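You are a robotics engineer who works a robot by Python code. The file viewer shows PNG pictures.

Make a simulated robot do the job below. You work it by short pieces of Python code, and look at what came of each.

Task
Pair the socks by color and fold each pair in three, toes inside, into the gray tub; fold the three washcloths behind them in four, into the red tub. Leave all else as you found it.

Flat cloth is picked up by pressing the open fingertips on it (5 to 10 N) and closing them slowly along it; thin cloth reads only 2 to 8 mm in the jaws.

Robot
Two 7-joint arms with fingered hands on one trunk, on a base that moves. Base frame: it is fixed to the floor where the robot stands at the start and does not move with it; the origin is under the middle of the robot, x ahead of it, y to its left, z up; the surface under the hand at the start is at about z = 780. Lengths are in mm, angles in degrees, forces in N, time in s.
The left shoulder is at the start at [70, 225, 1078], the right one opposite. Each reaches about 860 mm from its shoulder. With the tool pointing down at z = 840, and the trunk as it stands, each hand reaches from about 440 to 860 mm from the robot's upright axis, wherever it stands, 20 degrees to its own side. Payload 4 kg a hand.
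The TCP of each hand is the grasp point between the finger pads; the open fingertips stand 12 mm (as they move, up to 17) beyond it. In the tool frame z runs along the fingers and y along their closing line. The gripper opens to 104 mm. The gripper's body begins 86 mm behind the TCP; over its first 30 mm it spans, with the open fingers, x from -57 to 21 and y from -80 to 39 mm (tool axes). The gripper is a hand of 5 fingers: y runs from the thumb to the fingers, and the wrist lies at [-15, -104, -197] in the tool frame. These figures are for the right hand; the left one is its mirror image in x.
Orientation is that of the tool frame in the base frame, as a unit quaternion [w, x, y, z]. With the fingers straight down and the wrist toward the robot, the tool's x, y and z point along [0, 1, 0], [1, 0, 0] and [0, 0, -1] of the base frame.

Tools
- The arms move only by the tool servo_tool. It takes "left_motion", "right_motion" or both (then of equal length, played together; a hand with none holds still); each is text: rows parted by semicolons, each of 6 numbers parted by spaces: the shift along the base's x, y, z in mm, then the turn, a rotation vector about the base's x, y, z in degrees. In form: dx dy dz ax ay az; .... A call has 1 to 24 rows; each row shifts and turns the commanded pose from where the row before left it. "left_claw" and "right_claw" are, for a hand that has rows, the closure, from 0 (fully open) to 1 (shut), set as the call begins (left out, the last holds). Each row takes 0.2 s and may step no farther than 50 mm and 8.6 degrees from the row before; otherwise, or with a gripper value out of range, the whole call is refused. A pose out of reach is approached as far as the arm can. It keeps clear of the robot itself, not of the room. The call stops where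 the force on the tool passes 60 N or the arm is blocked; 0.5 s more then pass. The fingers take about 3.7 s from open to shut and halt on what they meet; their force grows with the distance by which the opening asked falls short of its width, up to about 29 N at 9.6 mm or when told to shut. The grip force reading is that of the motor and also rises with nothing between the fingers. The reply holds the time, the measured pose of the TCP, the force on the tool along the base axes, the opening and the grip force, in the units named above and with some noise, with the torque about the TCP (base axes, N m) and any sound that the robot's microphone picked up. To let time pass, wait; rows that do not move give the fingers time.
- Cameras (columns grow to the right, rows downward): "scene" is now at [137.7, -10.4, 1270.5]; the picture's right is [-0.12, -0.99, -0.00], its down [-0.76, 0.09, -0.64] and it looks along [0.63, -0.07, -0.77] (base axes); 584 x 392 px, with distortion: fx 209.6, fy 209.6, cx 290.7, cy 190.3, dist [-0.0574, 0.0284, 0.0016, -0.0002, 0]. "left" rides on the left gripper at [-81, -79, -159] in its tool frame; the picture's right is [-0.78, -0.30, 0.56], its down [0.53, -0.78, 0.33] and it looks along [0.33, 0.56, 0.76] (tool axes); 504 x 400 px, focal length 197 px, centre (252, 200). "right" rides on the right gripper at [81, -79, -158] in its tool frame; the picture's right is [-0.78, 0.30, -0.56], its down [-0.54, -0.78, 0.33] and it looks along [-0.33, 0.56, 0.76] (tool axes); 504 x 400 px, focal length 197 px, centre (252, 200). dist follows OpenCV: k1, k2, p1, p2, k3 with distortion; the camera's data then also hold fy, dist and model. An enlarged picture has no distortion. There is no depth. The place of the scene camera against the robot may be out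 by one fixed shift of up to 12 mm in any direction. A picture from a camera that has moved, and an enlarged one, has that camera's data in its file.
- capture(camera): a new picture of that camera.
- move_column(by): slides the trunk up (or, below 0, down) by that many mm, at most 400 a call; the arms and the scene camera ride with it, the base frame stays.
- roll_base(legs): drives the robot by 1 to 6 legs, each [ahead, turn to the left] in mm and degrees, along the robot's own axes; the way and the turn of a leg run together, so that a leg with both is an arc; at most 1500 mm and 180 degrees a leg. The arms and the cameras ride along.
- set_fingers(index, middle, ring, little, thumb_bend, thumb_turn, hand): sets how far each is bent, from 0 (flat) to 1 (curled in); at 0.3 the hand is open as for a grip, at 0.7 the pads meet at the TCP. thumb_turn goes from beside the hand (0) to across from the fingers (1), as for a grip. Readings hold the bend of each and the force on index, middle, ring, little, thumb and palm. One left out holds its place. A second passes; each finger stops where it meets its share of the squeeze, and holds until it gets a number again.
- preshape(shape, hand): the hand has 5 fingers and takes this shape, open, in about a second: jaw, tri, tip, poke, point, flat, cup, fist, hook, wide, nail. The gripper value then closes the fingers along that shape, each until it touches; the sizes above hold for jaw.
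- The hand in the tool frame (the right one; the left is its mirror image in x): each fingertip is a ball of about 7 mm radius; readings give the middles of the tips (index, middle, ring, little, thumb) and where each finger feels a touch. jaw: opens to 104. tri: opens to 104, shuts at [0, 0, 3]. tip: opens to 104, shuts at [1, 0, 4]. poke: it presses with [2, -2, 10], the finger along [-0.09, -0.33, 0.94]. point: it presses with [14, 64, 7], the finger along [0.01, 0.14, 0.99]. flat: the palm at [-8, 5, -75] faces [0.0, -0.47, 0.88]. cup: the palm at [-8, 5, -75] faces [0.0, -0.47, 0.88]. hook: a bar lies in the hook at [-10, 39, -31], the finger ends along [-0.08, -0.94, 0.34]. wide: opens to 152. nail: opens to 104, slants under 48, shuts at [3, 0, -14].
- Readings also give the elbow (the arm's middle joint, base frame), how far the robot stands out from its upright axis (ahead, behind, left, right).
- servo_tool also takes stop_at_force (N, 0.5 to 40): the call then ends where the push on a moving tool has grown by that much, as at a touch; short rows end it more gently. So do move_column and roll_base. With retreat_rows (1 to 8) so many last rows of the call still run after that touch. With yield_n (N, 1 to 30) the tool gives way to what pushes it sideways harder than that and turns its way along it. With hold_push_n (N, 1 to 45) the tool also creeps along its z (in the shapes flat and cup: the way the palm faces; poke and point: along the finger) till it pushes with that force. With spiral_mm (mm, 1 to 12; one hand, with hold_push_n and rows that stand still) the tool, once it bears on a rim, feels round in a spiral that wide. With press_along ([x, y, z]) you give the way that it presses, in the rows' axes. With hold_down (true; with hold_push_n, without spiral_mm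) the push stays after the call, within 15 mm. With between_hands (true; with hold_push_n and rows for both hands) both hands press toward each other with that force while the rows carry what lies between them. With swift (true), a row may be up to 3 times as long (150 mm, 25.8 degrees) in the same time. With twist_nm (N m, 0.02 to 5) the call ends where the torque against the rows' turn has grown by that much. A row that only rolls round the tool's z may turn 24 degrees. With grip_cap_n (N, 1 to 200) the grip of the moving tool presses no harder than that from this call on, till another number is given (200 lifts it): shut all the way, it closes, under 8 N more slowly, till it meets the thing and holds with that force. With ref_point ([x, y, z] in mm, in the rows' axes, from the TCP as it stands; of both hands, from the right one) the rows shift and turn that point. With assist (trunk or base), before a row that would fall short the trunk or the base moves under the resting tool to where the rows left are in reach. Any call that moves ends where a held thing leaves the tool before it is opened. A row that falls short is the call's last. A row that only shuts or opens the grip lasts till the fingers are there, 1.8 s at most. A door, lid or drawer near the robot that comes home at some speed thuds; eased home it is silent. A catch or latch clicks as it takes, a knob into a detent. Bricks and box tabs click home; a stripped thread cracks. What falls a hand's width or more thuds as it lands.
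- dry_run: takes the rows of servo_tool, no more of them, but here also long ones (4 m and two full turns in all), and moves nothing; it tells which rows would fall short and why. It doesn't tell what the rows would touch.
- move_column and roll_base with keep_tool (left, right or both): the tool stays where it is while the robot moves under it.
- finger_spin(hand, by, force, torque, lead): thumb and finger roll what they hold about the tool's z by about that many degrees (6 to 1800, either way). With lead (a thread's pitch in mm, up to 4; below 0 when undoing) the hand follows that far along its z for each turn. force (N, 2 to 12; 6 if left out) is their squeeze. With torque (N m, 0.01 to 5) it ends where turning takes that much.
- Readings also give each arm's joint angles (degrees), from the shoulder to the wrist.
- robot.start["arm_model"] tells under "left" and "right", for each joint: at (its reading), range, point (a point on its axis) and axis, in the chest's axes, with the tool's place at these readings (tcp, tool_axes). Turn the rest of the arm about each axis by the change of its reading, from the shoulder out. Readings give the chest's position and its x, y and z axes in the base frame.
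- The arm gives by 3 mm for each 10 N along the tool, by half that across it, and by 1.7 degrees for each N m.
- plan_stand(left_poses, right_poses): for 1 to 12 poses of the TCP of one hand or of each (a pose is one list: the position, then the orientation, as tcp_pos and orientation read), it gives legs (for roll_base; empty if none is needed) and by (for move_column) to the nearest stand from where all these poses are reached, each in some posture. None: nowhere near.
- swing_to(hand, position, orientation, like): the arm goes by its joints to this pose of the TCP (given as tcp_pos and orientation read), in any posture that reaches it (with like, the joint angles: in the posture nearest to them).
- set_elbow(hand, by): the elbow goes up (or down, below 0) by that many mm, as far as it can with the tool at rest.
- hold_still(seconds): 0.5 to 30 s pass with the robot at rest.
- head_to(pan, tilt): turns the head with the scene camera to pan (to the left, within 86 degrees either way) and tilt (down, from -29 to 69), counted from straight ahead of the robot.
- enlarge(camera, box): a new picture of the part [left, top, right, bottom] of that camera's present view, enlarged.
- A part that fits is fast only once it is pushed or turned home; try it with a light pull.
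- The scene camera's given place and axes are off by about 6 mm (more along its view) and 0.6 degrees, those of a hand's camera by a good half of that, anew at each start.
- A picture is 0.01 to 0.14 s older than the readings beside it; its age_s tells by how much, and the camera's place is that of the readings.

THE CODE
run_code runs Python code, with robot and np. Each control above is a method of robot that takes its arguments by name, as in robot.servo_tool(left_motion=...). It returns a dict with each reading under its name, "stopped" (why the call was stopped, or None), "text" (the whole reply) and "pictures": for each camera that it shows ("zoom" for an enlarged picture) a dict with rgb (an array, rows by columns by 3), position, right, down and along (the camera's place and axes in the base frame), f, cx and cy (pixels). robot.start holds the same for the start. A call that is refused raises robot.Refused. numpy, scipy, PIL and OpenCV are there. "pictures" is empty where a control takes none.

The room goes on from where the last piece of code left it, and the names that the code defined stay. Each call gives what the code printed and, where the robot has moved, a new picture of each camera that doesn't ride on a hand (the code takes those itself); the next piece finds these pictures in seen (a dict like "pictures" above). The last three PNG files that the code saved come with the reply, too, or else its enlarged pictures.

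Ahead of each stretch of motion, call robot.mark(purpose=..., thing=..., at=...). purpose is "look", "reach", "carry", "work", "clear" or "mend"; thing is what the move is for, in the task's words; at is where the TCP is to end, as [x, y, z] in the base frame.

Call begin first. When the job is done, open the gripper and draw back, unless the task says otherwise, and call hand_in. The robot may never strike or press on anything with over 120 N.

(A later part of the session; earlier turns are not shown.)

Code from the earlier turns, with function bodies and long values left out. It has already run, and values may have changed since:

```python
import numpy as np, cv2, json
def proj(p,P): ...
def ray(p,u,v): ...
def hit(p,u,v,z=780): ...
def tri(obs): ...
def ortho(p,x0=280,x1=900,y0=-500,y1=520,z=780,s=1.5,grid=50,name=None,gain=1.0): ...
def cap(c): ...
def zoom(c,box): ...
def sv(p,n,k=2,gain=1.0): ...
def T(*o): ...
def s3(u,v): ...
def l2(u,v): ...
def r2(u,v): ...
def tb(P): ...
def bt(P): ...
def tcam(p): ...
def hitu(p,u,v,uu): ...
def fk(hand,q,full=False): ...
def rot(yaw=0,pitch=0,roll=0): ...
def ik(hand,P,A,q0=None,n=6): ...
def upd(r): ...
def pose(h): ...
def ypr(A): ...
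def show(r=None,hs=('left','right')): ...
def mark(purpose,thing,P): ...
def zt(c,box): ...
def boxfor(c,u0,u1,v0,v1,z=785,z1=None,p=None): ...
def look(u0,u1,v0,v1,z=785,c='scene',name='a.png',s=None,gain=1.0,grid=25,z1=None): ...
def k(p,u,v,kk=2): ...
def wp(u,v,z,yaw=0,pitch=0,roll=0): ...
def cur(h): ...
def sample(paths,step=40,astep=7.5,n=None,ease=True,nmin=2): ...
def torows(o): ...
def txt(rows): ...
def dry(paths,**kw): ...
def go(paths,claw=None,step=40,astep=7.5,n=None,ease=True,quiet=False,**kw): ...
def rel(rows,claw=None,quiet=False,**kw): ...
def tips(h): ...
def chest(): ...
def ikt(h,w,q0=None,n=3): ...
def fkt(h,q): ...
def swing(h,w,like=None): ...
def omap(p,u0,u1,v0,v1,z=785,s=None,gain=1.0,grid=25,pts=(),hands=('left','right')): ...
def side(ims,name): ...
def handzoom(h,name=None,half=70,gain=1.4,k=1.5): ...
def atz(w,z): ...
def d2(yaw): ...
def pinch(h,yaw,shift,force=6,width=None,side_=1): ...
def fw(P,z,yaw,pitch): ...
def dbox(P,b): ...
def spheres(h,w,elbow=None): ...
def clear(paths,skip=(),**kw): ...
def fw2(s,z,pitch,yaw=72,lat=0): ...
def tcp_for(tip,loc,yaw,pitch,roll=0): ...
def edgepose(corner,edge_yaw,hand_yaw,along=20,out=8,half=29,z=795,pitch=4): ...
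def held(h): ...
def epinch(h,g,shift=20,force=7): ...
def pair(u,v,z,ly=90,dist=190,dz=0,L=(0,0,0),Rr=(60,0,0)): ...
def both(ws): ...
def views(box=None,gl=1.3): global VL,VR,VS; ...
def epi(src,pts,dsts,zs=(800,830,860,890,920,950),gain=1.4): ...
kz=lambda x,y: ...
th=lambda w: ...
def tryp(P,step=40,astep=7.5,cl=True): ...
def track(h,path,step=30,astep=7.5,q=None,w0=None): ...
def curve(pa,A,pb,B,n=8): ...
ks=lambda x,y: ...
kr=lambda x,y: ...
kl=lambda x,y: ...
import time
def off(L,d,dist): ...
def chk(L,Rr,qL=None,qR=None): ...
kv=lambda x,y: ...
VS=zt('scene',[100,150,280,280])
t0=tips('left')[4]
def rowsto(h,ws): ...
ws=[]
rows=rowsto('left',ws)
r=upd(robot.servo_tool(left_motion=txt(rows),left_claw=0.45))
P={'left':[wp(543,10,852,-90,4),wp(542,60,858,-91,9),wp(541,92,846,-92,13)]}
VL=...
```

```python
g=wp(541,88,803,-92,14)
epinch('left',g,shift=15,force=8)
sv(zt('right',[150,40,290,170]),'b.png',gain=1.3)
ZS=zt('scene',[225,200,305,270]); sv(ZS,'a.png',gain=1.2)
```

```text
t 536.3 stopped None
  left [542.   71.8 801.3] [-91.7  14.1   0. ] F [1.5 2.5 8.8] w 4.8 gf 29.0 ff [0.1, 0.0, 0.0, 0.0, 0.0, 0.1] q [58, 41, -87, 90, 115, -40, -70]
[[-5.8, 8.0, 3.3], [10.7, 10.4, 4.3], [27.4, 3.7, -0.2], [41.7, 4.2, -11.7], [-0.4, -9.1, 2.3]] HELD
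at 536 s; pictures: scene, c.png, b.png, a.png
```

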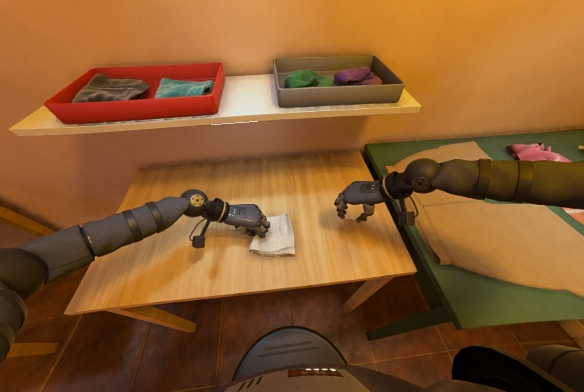

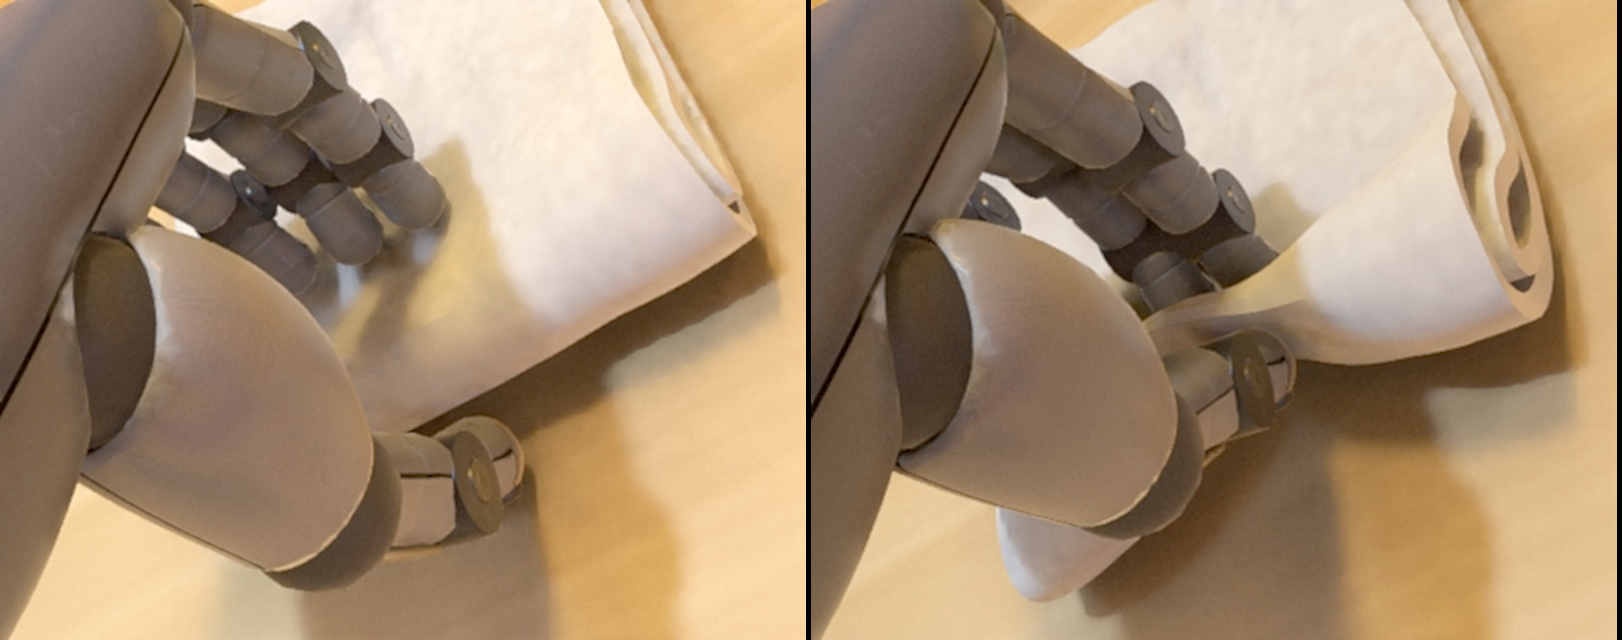

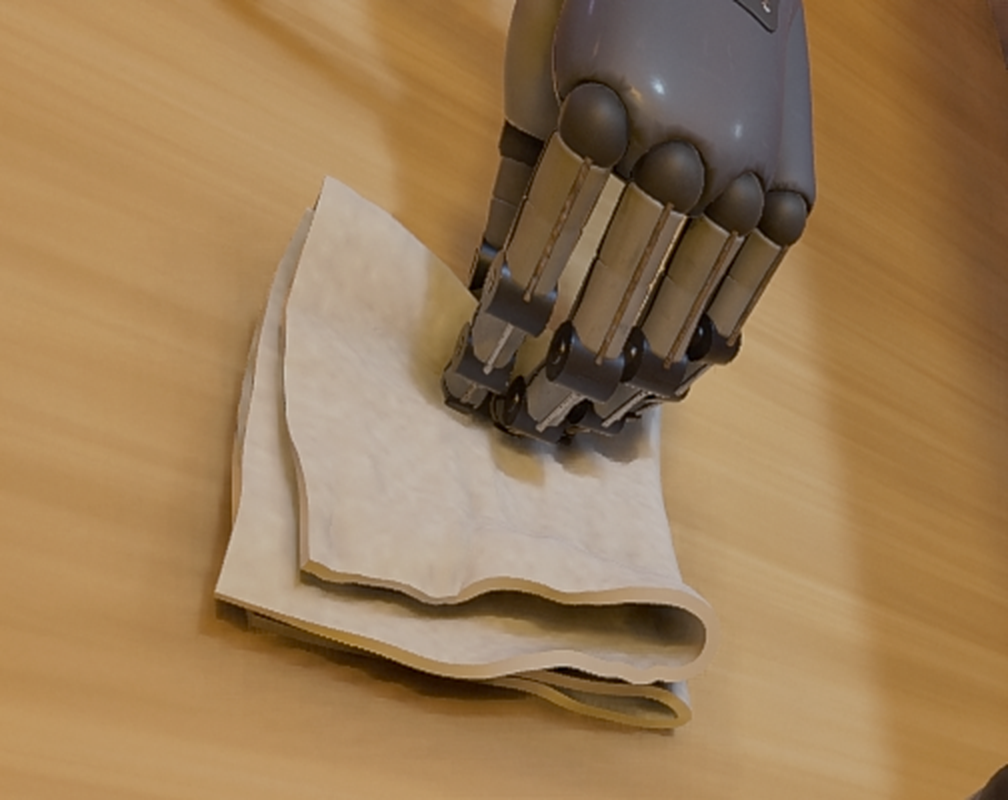

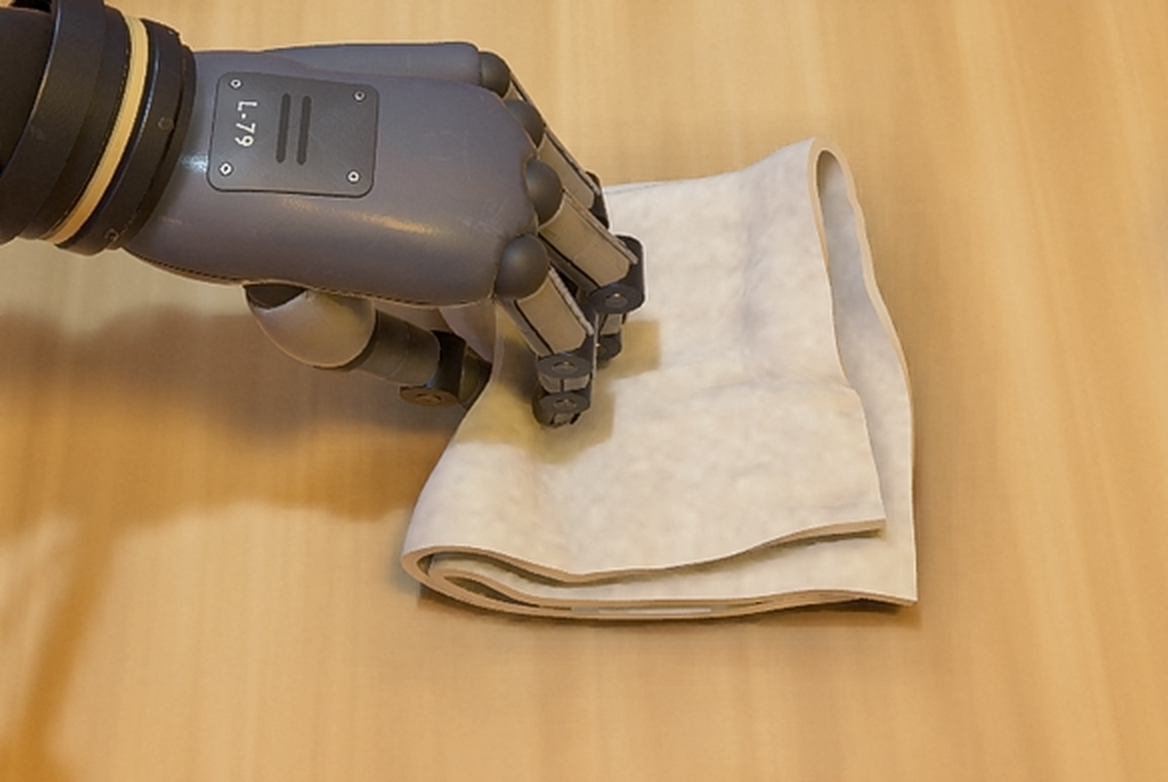

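```python
P={'left':[wp(543,60,850,-91,12),wp(552,80,990,-70,12),wp(562,185,1150,-41,15),wp(582,265,1290,-14,22),wp(660,300,1352,0,28)]}
if tryp(P,step=40):
    mark('carry','beige washcloth',[775,305,1195])
    go(P,step=40)
    time.sleep(2)
    views([30,0,260,155])
```

```text
left {'table': (48, 0)}
19 ok
t 540.4 stopped None
  left [ 658.3  300.5 1348.3] [-0.2 27.7 -0.2] F [-0.3 -0.9  0.2] w 0.0 gf 29.2 ff [0.0, 0.0, 0.0, 0.1, 0.0, 0.0] q [119, 60, -77, 104, 69, -76, 44]
at 542 s; pictures: scene, a.png, b.png, c.png
```

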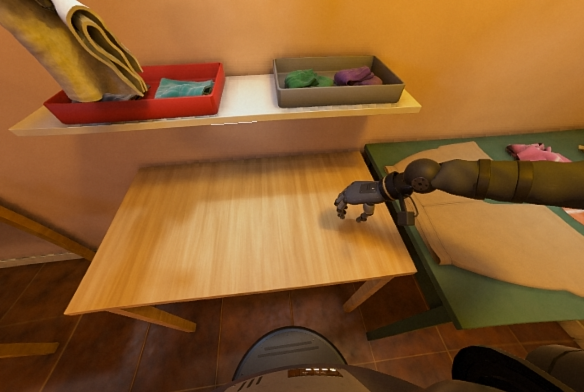

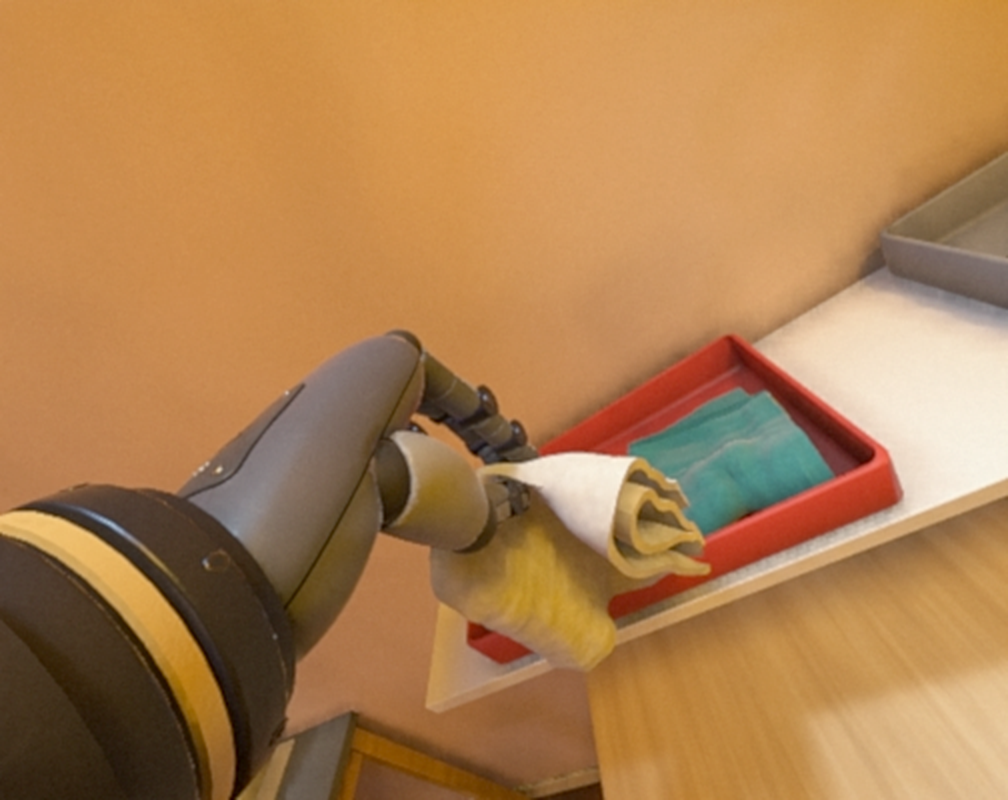

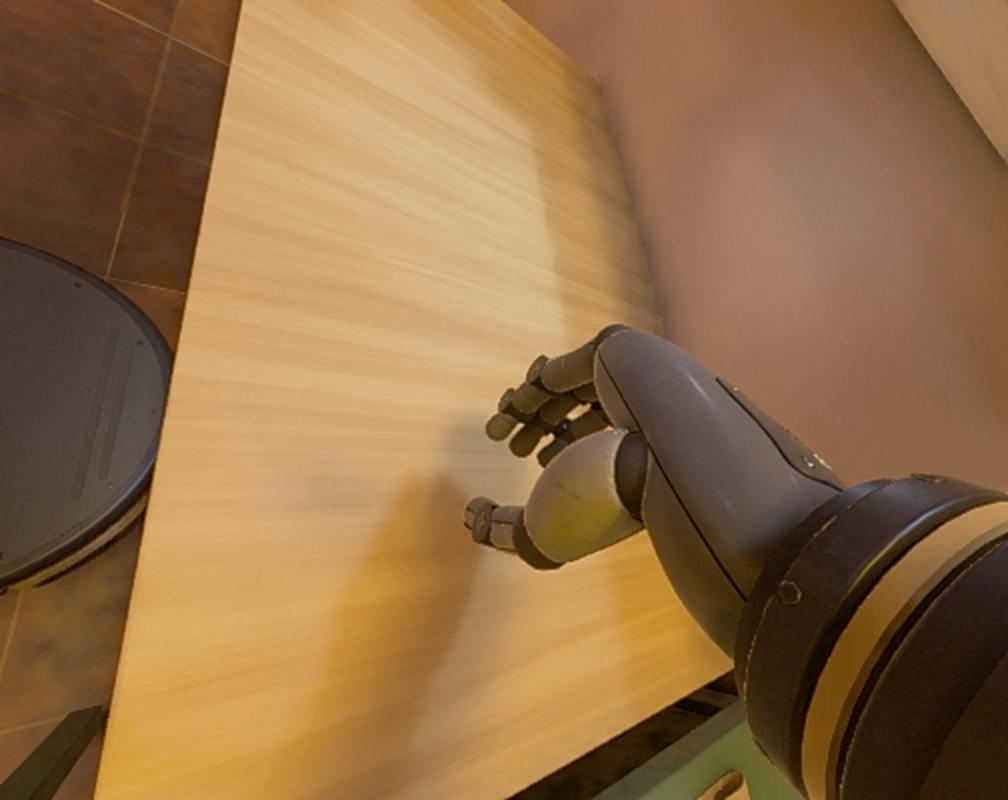

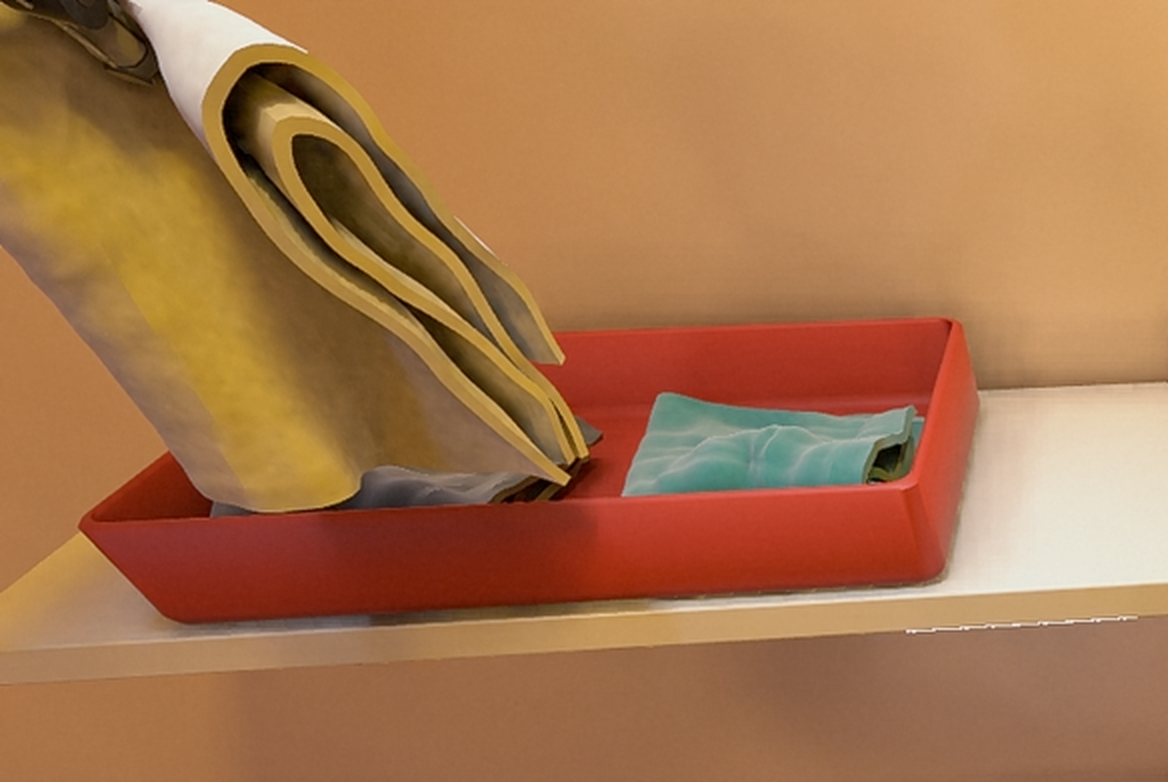

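```python
ZL=zt('left',[205,205,375,350]); ZS=zt('scene',[20,10,170,120])
sv(ZL,'a.png',gain=1.3); sv(ZS,'b.png',gain=1.3)
T(k(VS,568,482),k(VL,709,570)); T(k(VS,563,360),k(VL,690,505)); T(k(VS,585,457),k(VL,703,542))
```

```text
[ 662.  256. 1207.] [array([-1.3,  0.6]), array([ 0.4, -0.8])]
[ 678.  243. 1246.] [array([-1.6,  1.1]), array([ 0.5, -1.2])]
[ 677.  252. 1211.] [array([-0.3,  0.1]), array([ 0.1, -0.2])]
at 542 s; pictures: a.png, b.png
```

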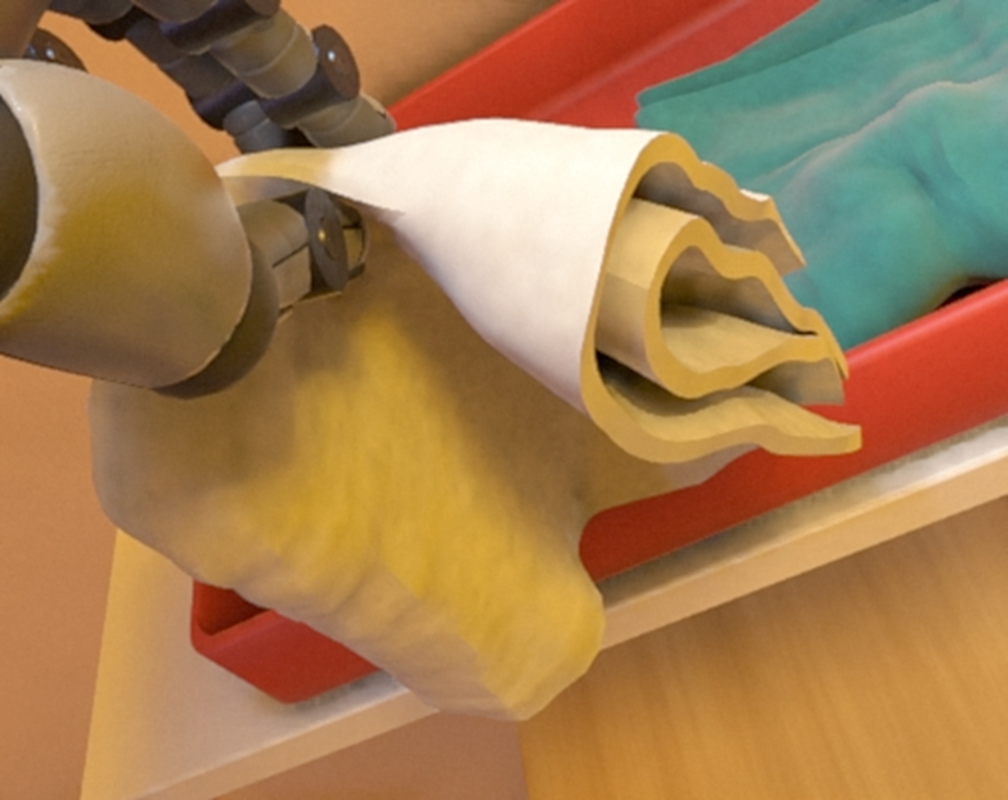

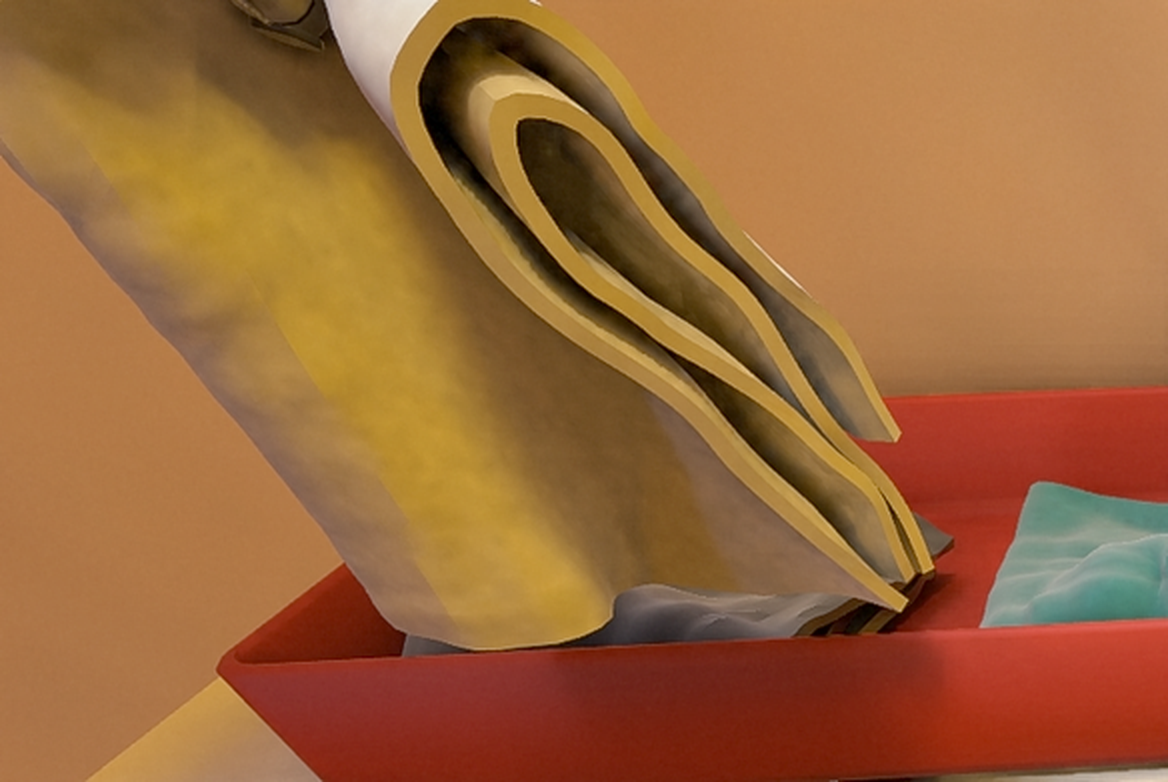

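```python
B=curve(ZL,[(860,448),(755,447),(700,485),(600,512),(582,550),(603,620),(570,680),(520,720),(440,710)],ZS,[(905,610),(840,595),(740,592),(660,584),(615,600),(605,625),(550,645),(480,650),(420,636),(385,615)])
T(k(ZL,800,265),k(ZS,897,440)); T(k(ZL,655,140),k(ZS,480,5)); T(k(ZL,590,380),k(ZS,400,110))
print(tips('left').round(0))
```

```text
[860. 448.] [887. 606.] [ 658.  257. 1210.] 0.3
[755. 447.] [823. 594.] [ 667.  278. 1210.] 0.4
[700. 485.] [757. 593.] [ 662.  292. 1214.] 0.6
[600. 512.] [663. 584.] [ 663.  316. 1217.] 0.2
[582. 550.] [627. 596.] [ 657.  323. 1217.] 0.5
[603. 620.] [605. 625.] [ 641.  322. 1216.] 0.5
[570. 680.] [548. 645.] [ 632.  333. 1215.] 0.4
[520. 720.] [482. 650.] [ 627.  346. 1217.] 0.4
[440. 710.] [414. 632.] [ 634.  364. 1220.] 0.3
[ 680.  245. 1244.] [array([ 1.6, -3.6]), array([-2.6,  1.7])]
[ 621.  244. 1348.] [array([-3.9, 11.4]), array([ 6.2, -5.2])]
[ 606.  266. 1333.] [array([ 0.4, -0.7]), array([-0.6,  0.1])]
[[ 665.  293. 1348.]
 [ 670.  309. 1347.]
 [ 662.  328. 1348.]
 [ 655.  343. 1360.]
 [ 651.  306. 1343.]]
at 542 s; pictures: none, as the robot has not moved
```

```python
P={'left':[wp(730,301,1358,0,30),wp(800,302,1350,0,34),wp(845,303,1330,0,38),wp(850,303,1308,0,40)]}
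if tryp(P,step=35):
    go(P,step=35)
    time.sleep(2)
    VL=tcam(cap('left')); sv(VL,'c.png',gain=1.3)
    ZL=zt('left',[205,190,405,360]); ZS=zt('scene',[70,10,230,125])
    sv(ZL,'a.png',gain=1.3); sv(ZS,'b.png',gain=1.3)
```

```text
left {'wall': (60, 7)}
9 ok
t 544.2 stopped None
  left [ 849.9  302.  1307.3] [-0.  40.1  0. ] F [-0.4 -0.9  0.7] w 0.0 gf 28.8 ff [0.0, 0.1, 0.1, 0.1, 0.0, 0.1] q [105, 44, -82, 75, 50, -46, 44]
at 545 s; pictures: scene, c.png, a.png, b.png
```

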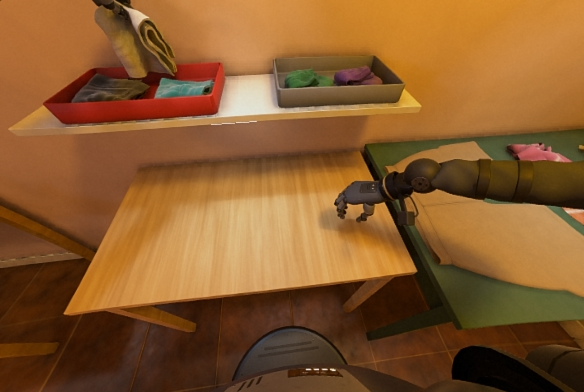

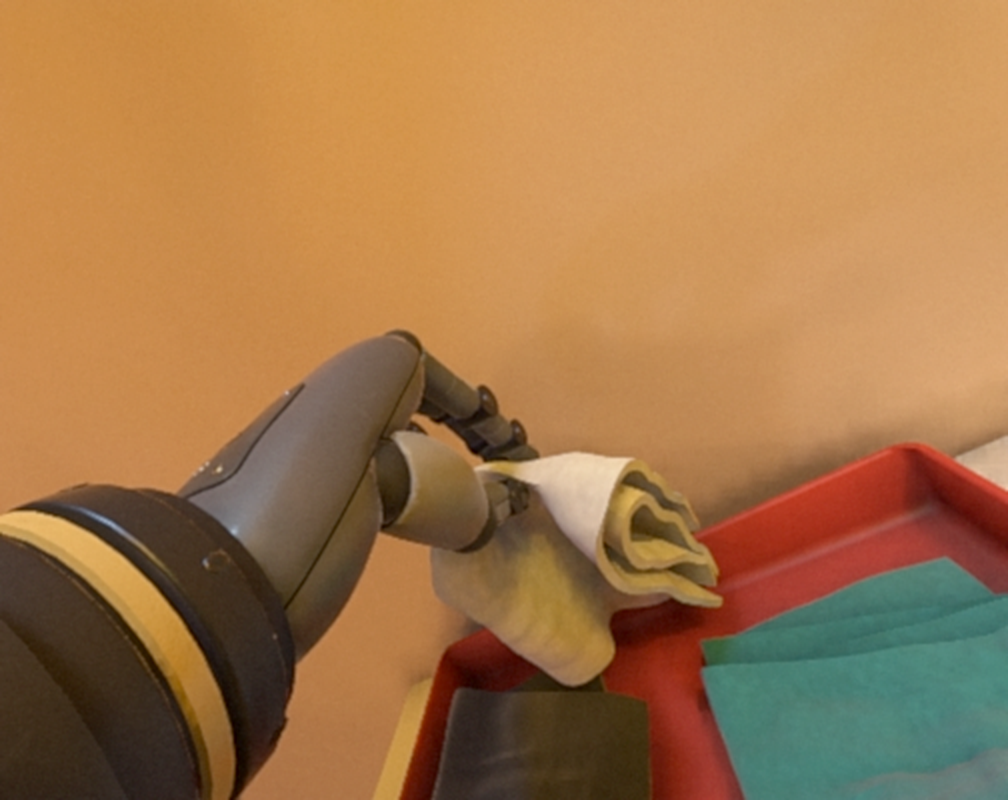

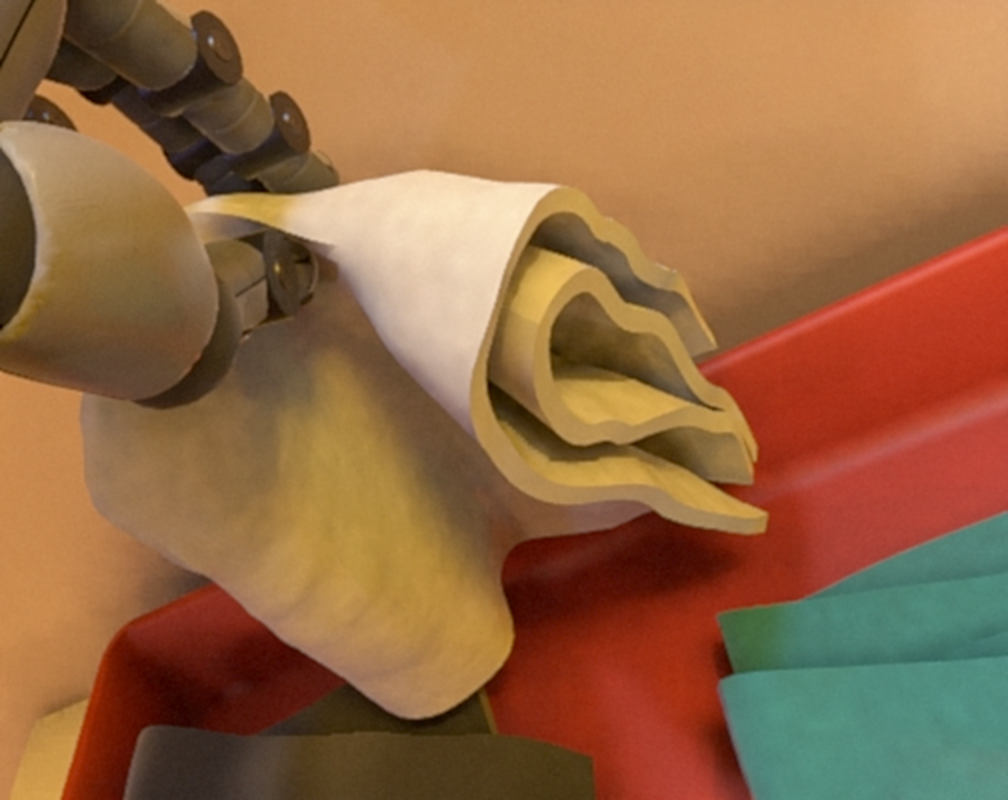

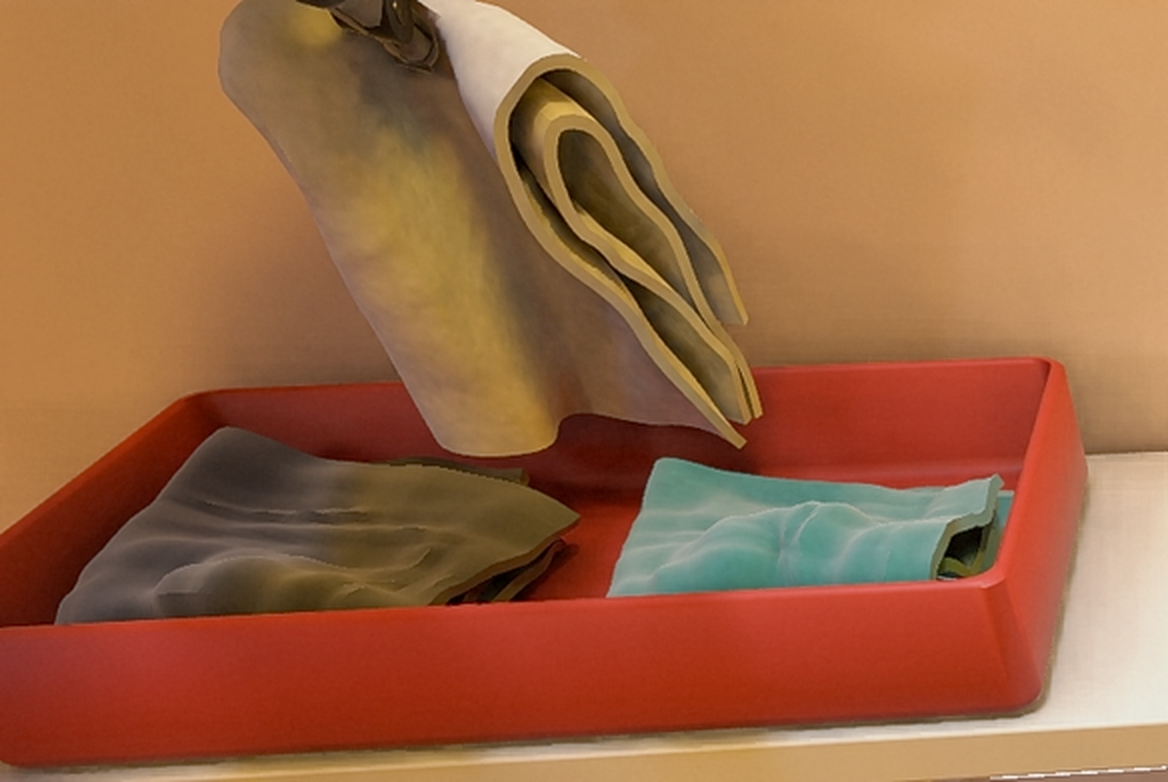

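```python
print('beige bottom')
B=curve(ZL,[(765,525),(650,512),(560,535),(505,560),(513,640),(470,698),(415,718),(345,685)],ZS,[(743,445),(700,428),(620,420),(575,414),(557,430),(545,448),(490,457),(445,450),(430,430)])
print('beige far layers'); T(k(ZL,752,485),k(ZS,750,420)); T(k(ZL,715,348),k(ZS,745,322))
print('green far left top'); T(k(ZL,722,680),k(ZS,660,460))
print('gray far right top'); T(k(ZL,592,757),k(ZS,580,518)); print('gray far left'); T(k(ZL,145,730),k(ZS,225,428))
print('gray lower corner'); T(k(ZL,482,690),k(ZS,527,470))
for z_ in (1145,1155): print([hit(*k(ZL,*q_),z=z_).round(0) for q_ in [(720,613),(810,598),(1000,518),(1000,660)]])
print('rim far',[hit(*k(ZL,*q_),z=1185).round(0) for q_ in [(120,630),(700,370),(1000,232)]])
```

```text
beige bottom
[765. 525.] [733. 441.] [ 858.  261. 1173.] 0.5
[650. 512.] [678. 426.] [ 870.  285. 1175.] 0.3
[560. 535.] [617. 420.] [ 871.  309. 1178.] 0.4
[505. 560.] [572. 417.] [ 868.  324. 1181.] 0.1
[513. 640.] [552. 437.] [ 846.  324. 1181.] 0.1
[470. 698.] [511. 454.] [ 838.  339. 1178.] 0.4
[415. 718.] [468. 454.] [ 837.  354. 1179.] 0.3
[345. 685.] [430. 430.] [ 847.  370. 1185.] 5.2
beige far layers
[ 867.  257. 1176.] [array([ 3. , -4.1]), array([-2.8,  1.2])]
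[ 876.  246. 1209.] [array([ 2.1, -3.5]), array([-2.1,  1.3])]
green far left top
[ 825.  279. 1178.] [array([ 1.7, -1.8]), array([-1.5,  0.3])]
gray far right top
[ 833.  322. 1155.] [array([-1. ,  0.7]), array([ 0.7, -0. ])]
gray far left
[ 857.  448. 1185.] [array([-3.2,  0.7]), array([3.2, 1.1])]
gray lower corner
[ 846.  340. 1169.] [array([ 0.4, -0.3]), array([-0.5,  0. ])]
[array([ 862.,  285., 1145.]), array([ 859.,  263., 1145.]), array([ 862.,  217., 1145.]), array([ 834.,  233., 1145.])]
[array([ 855.,  282., 1155.]), array([ 851.,  261., 1155.]), array([ 854.,  217., 1155.]), array([ 828.,  233., 1155.])]
rim far [array([ 895.,  469., 1185.]), array([ 895.,  257., 1185.]), array([ 897.,  180., 1185.])]
at 545 s; pictures: none, as the robot has not moved
```

```python
P={'left':[wp(843,303,1291,0,39),wp(822,303,1272,0,34),wp(799,303,1243,0,26),wp(782,303,1218,0,18),wp(772,303,1204,0,12)]}
if tryp(P,step=16,astep=5):
    go(P,step=16,astep=5)
    time.sleep(1)
    VL=tcam(cap('left')); sv(VL,'c.png',gain=1.3)
    ZL=zt('left',[205,130,445,360]); ZS=zt('scene',[60,30,230,135])
    sv(ZL,'a.png',gain=1.3); sv(ZS,'b.png',gain=1.3)
```

```text
left {'red': (42, 6), 'wall': (61, 0)}
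11 ok
t 547.4 stopped None
  left [ 771.8  303.3 1204.4] [-0.2 11.9  0.3] F [-0.  -0.6  0.9] w 0.0 gf 28.9 ff [0.0, 0.0, 0.0, 0.0, 0.0, 0.1] q [106, 47, -85, 80, 70, -68, 35]
at 547 s; pictures: scene, c.png, a.png, b.png
```

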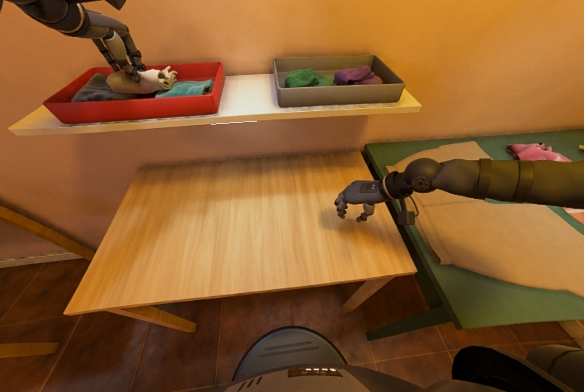

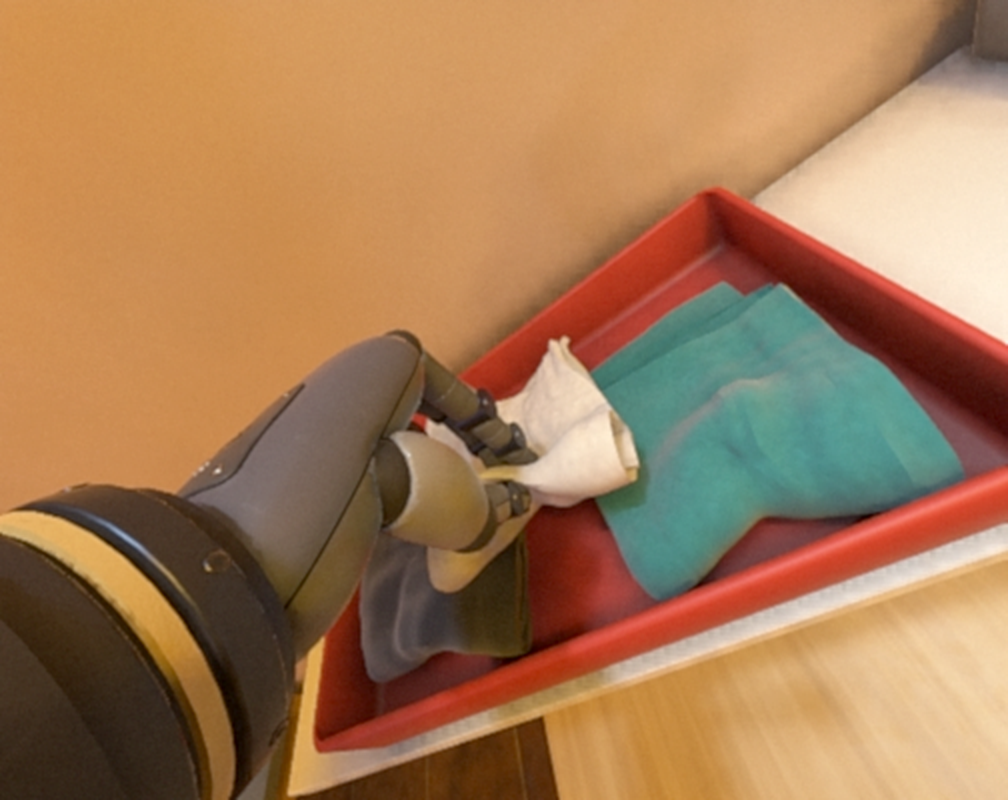

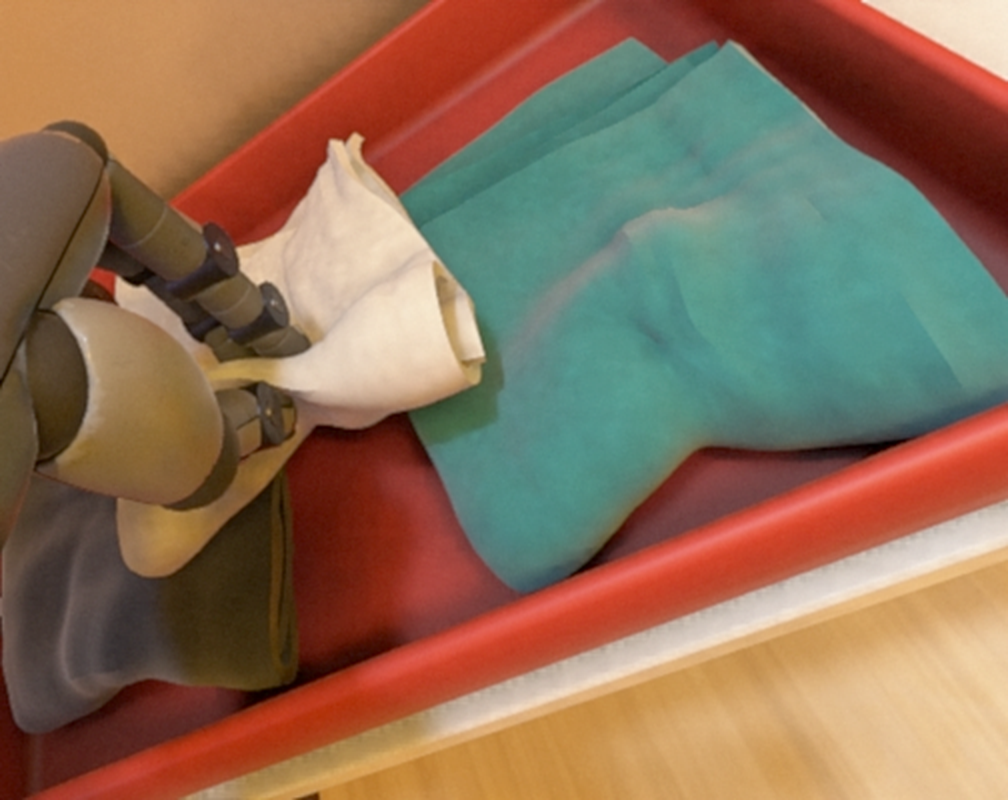

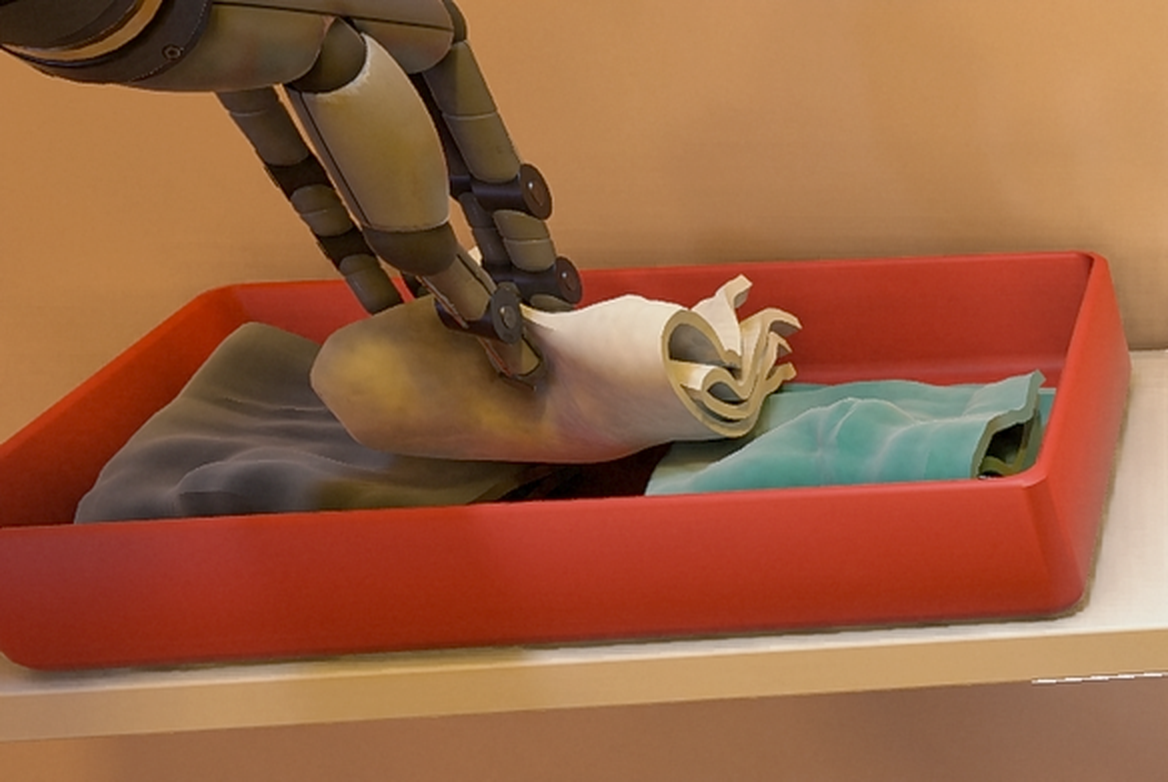

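```python
print('top corner'); T(k(ZL,335,142),k(ZS,745,280))
print('2nd corner'); T(k(ZL,357,135),k(ZS,798,322))
print('nose right'); T(k(ZL,482,378),k(ZS,668,345))
print('nose left'); T(k(ZL,140,560),k(ZS,315,375))
Zb=zt('left',[205,150,335,260]); sv(Zb,'a.png',gain=1.1)
Zc=zt('scene',[120,55,190,102]); sv(Zc,'b.png',gain=1.2)
```

```text
top corner
[ 845.  257. 1196.] [array([ 1.2, -3. ]), array([-2.3,  1.6])]
2nd corner
[ 872.  254. 1171.] [array([ 1.1, -2.9]), array([-2.3,  1.8])]
nose right
[ 732.  244. 1216.] [array([ 3.5, -4.9]), array([-3.8,  1.1])]
nose left
[ 734.  351. 1210.] [array([-5.8,  3.3]), array([6.8, 2. ])]
at 547 s; pictures: a.png, b.png
```

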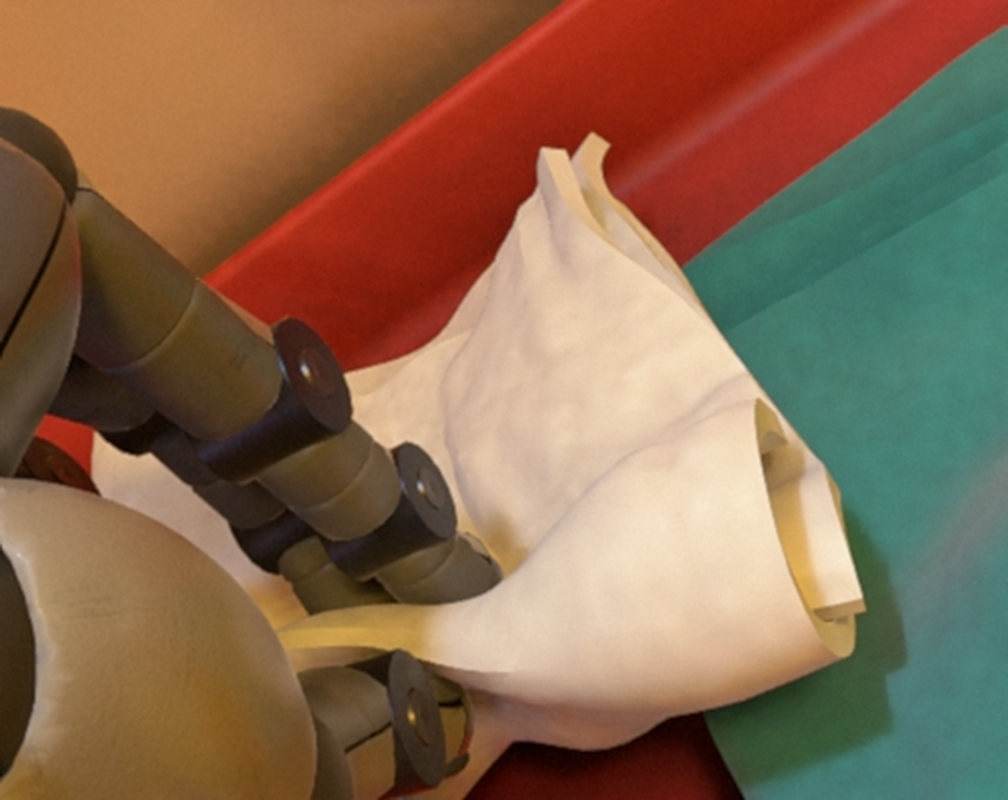

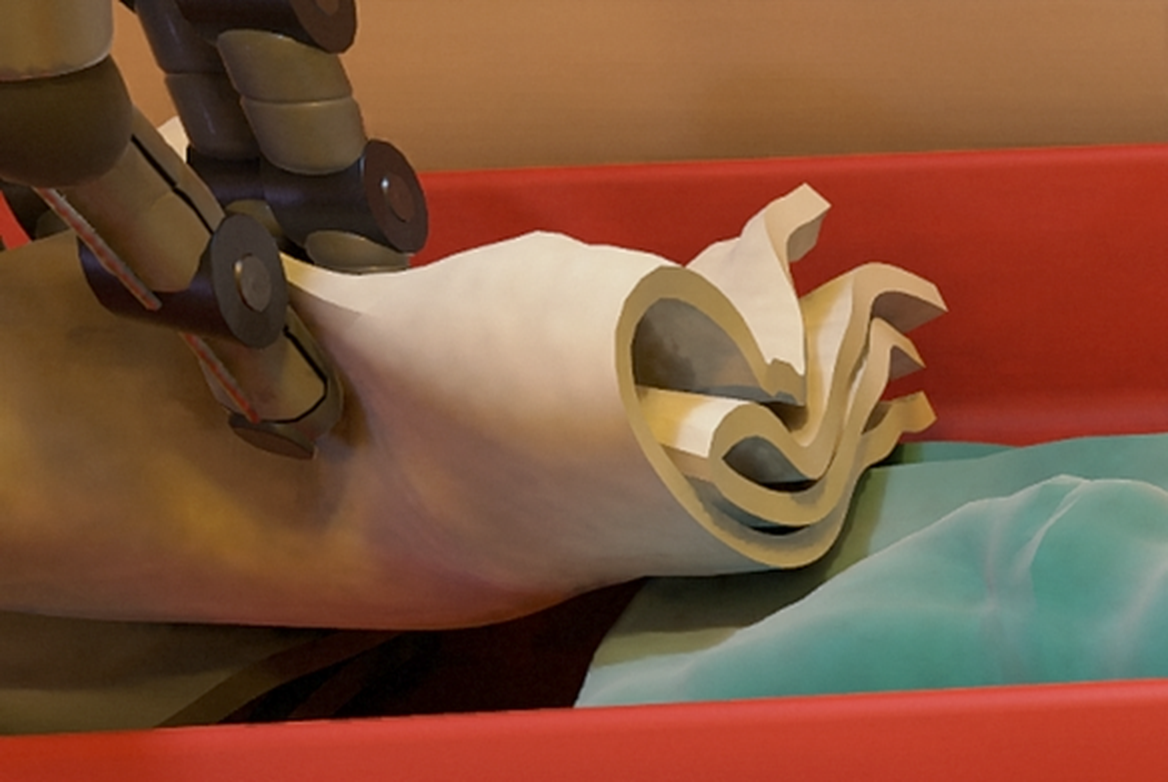

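```python
go({'left':[wp(766,303,1197,0,14)]},n=2,quiet=True)
mark('clear','beige washcloth',[745,303,1250])
r=rel({'left':[np.array([1.0,0,0.8])]*11},claw={'left':0.40})
time.sleep(1)
VL=tcam(cap('left'))
ZL=zt('left',[205,130,445,360]); ZS=zt('scene',[60,30,230,135])
sv(ZL,'a.png',gain=1.3); sv(ZS,'b.png',gain=1.3); print(tips('left').round(0))
```

```text
t 550.7 stopped None
  left [ 777.8  303.  1205.6] [-0.2 13.8  0.1] F [-0.1  0.3 -0.1] w 60.8 gf 0.2 ff [0.0, 0.0, 0.0, 0.0, 0.0, 0.0] q [105, 47, -84, 80, 69, -66, 36]
[[ 816.  297. 1211.]
 [ 816.  314. 1211.]
 [ 816.  331. 1215.]
 [ 815.  345. 1228.]
 [ 740.  304. 1194.]]
at 551 s; pictures: scene, a.png, b.png
```

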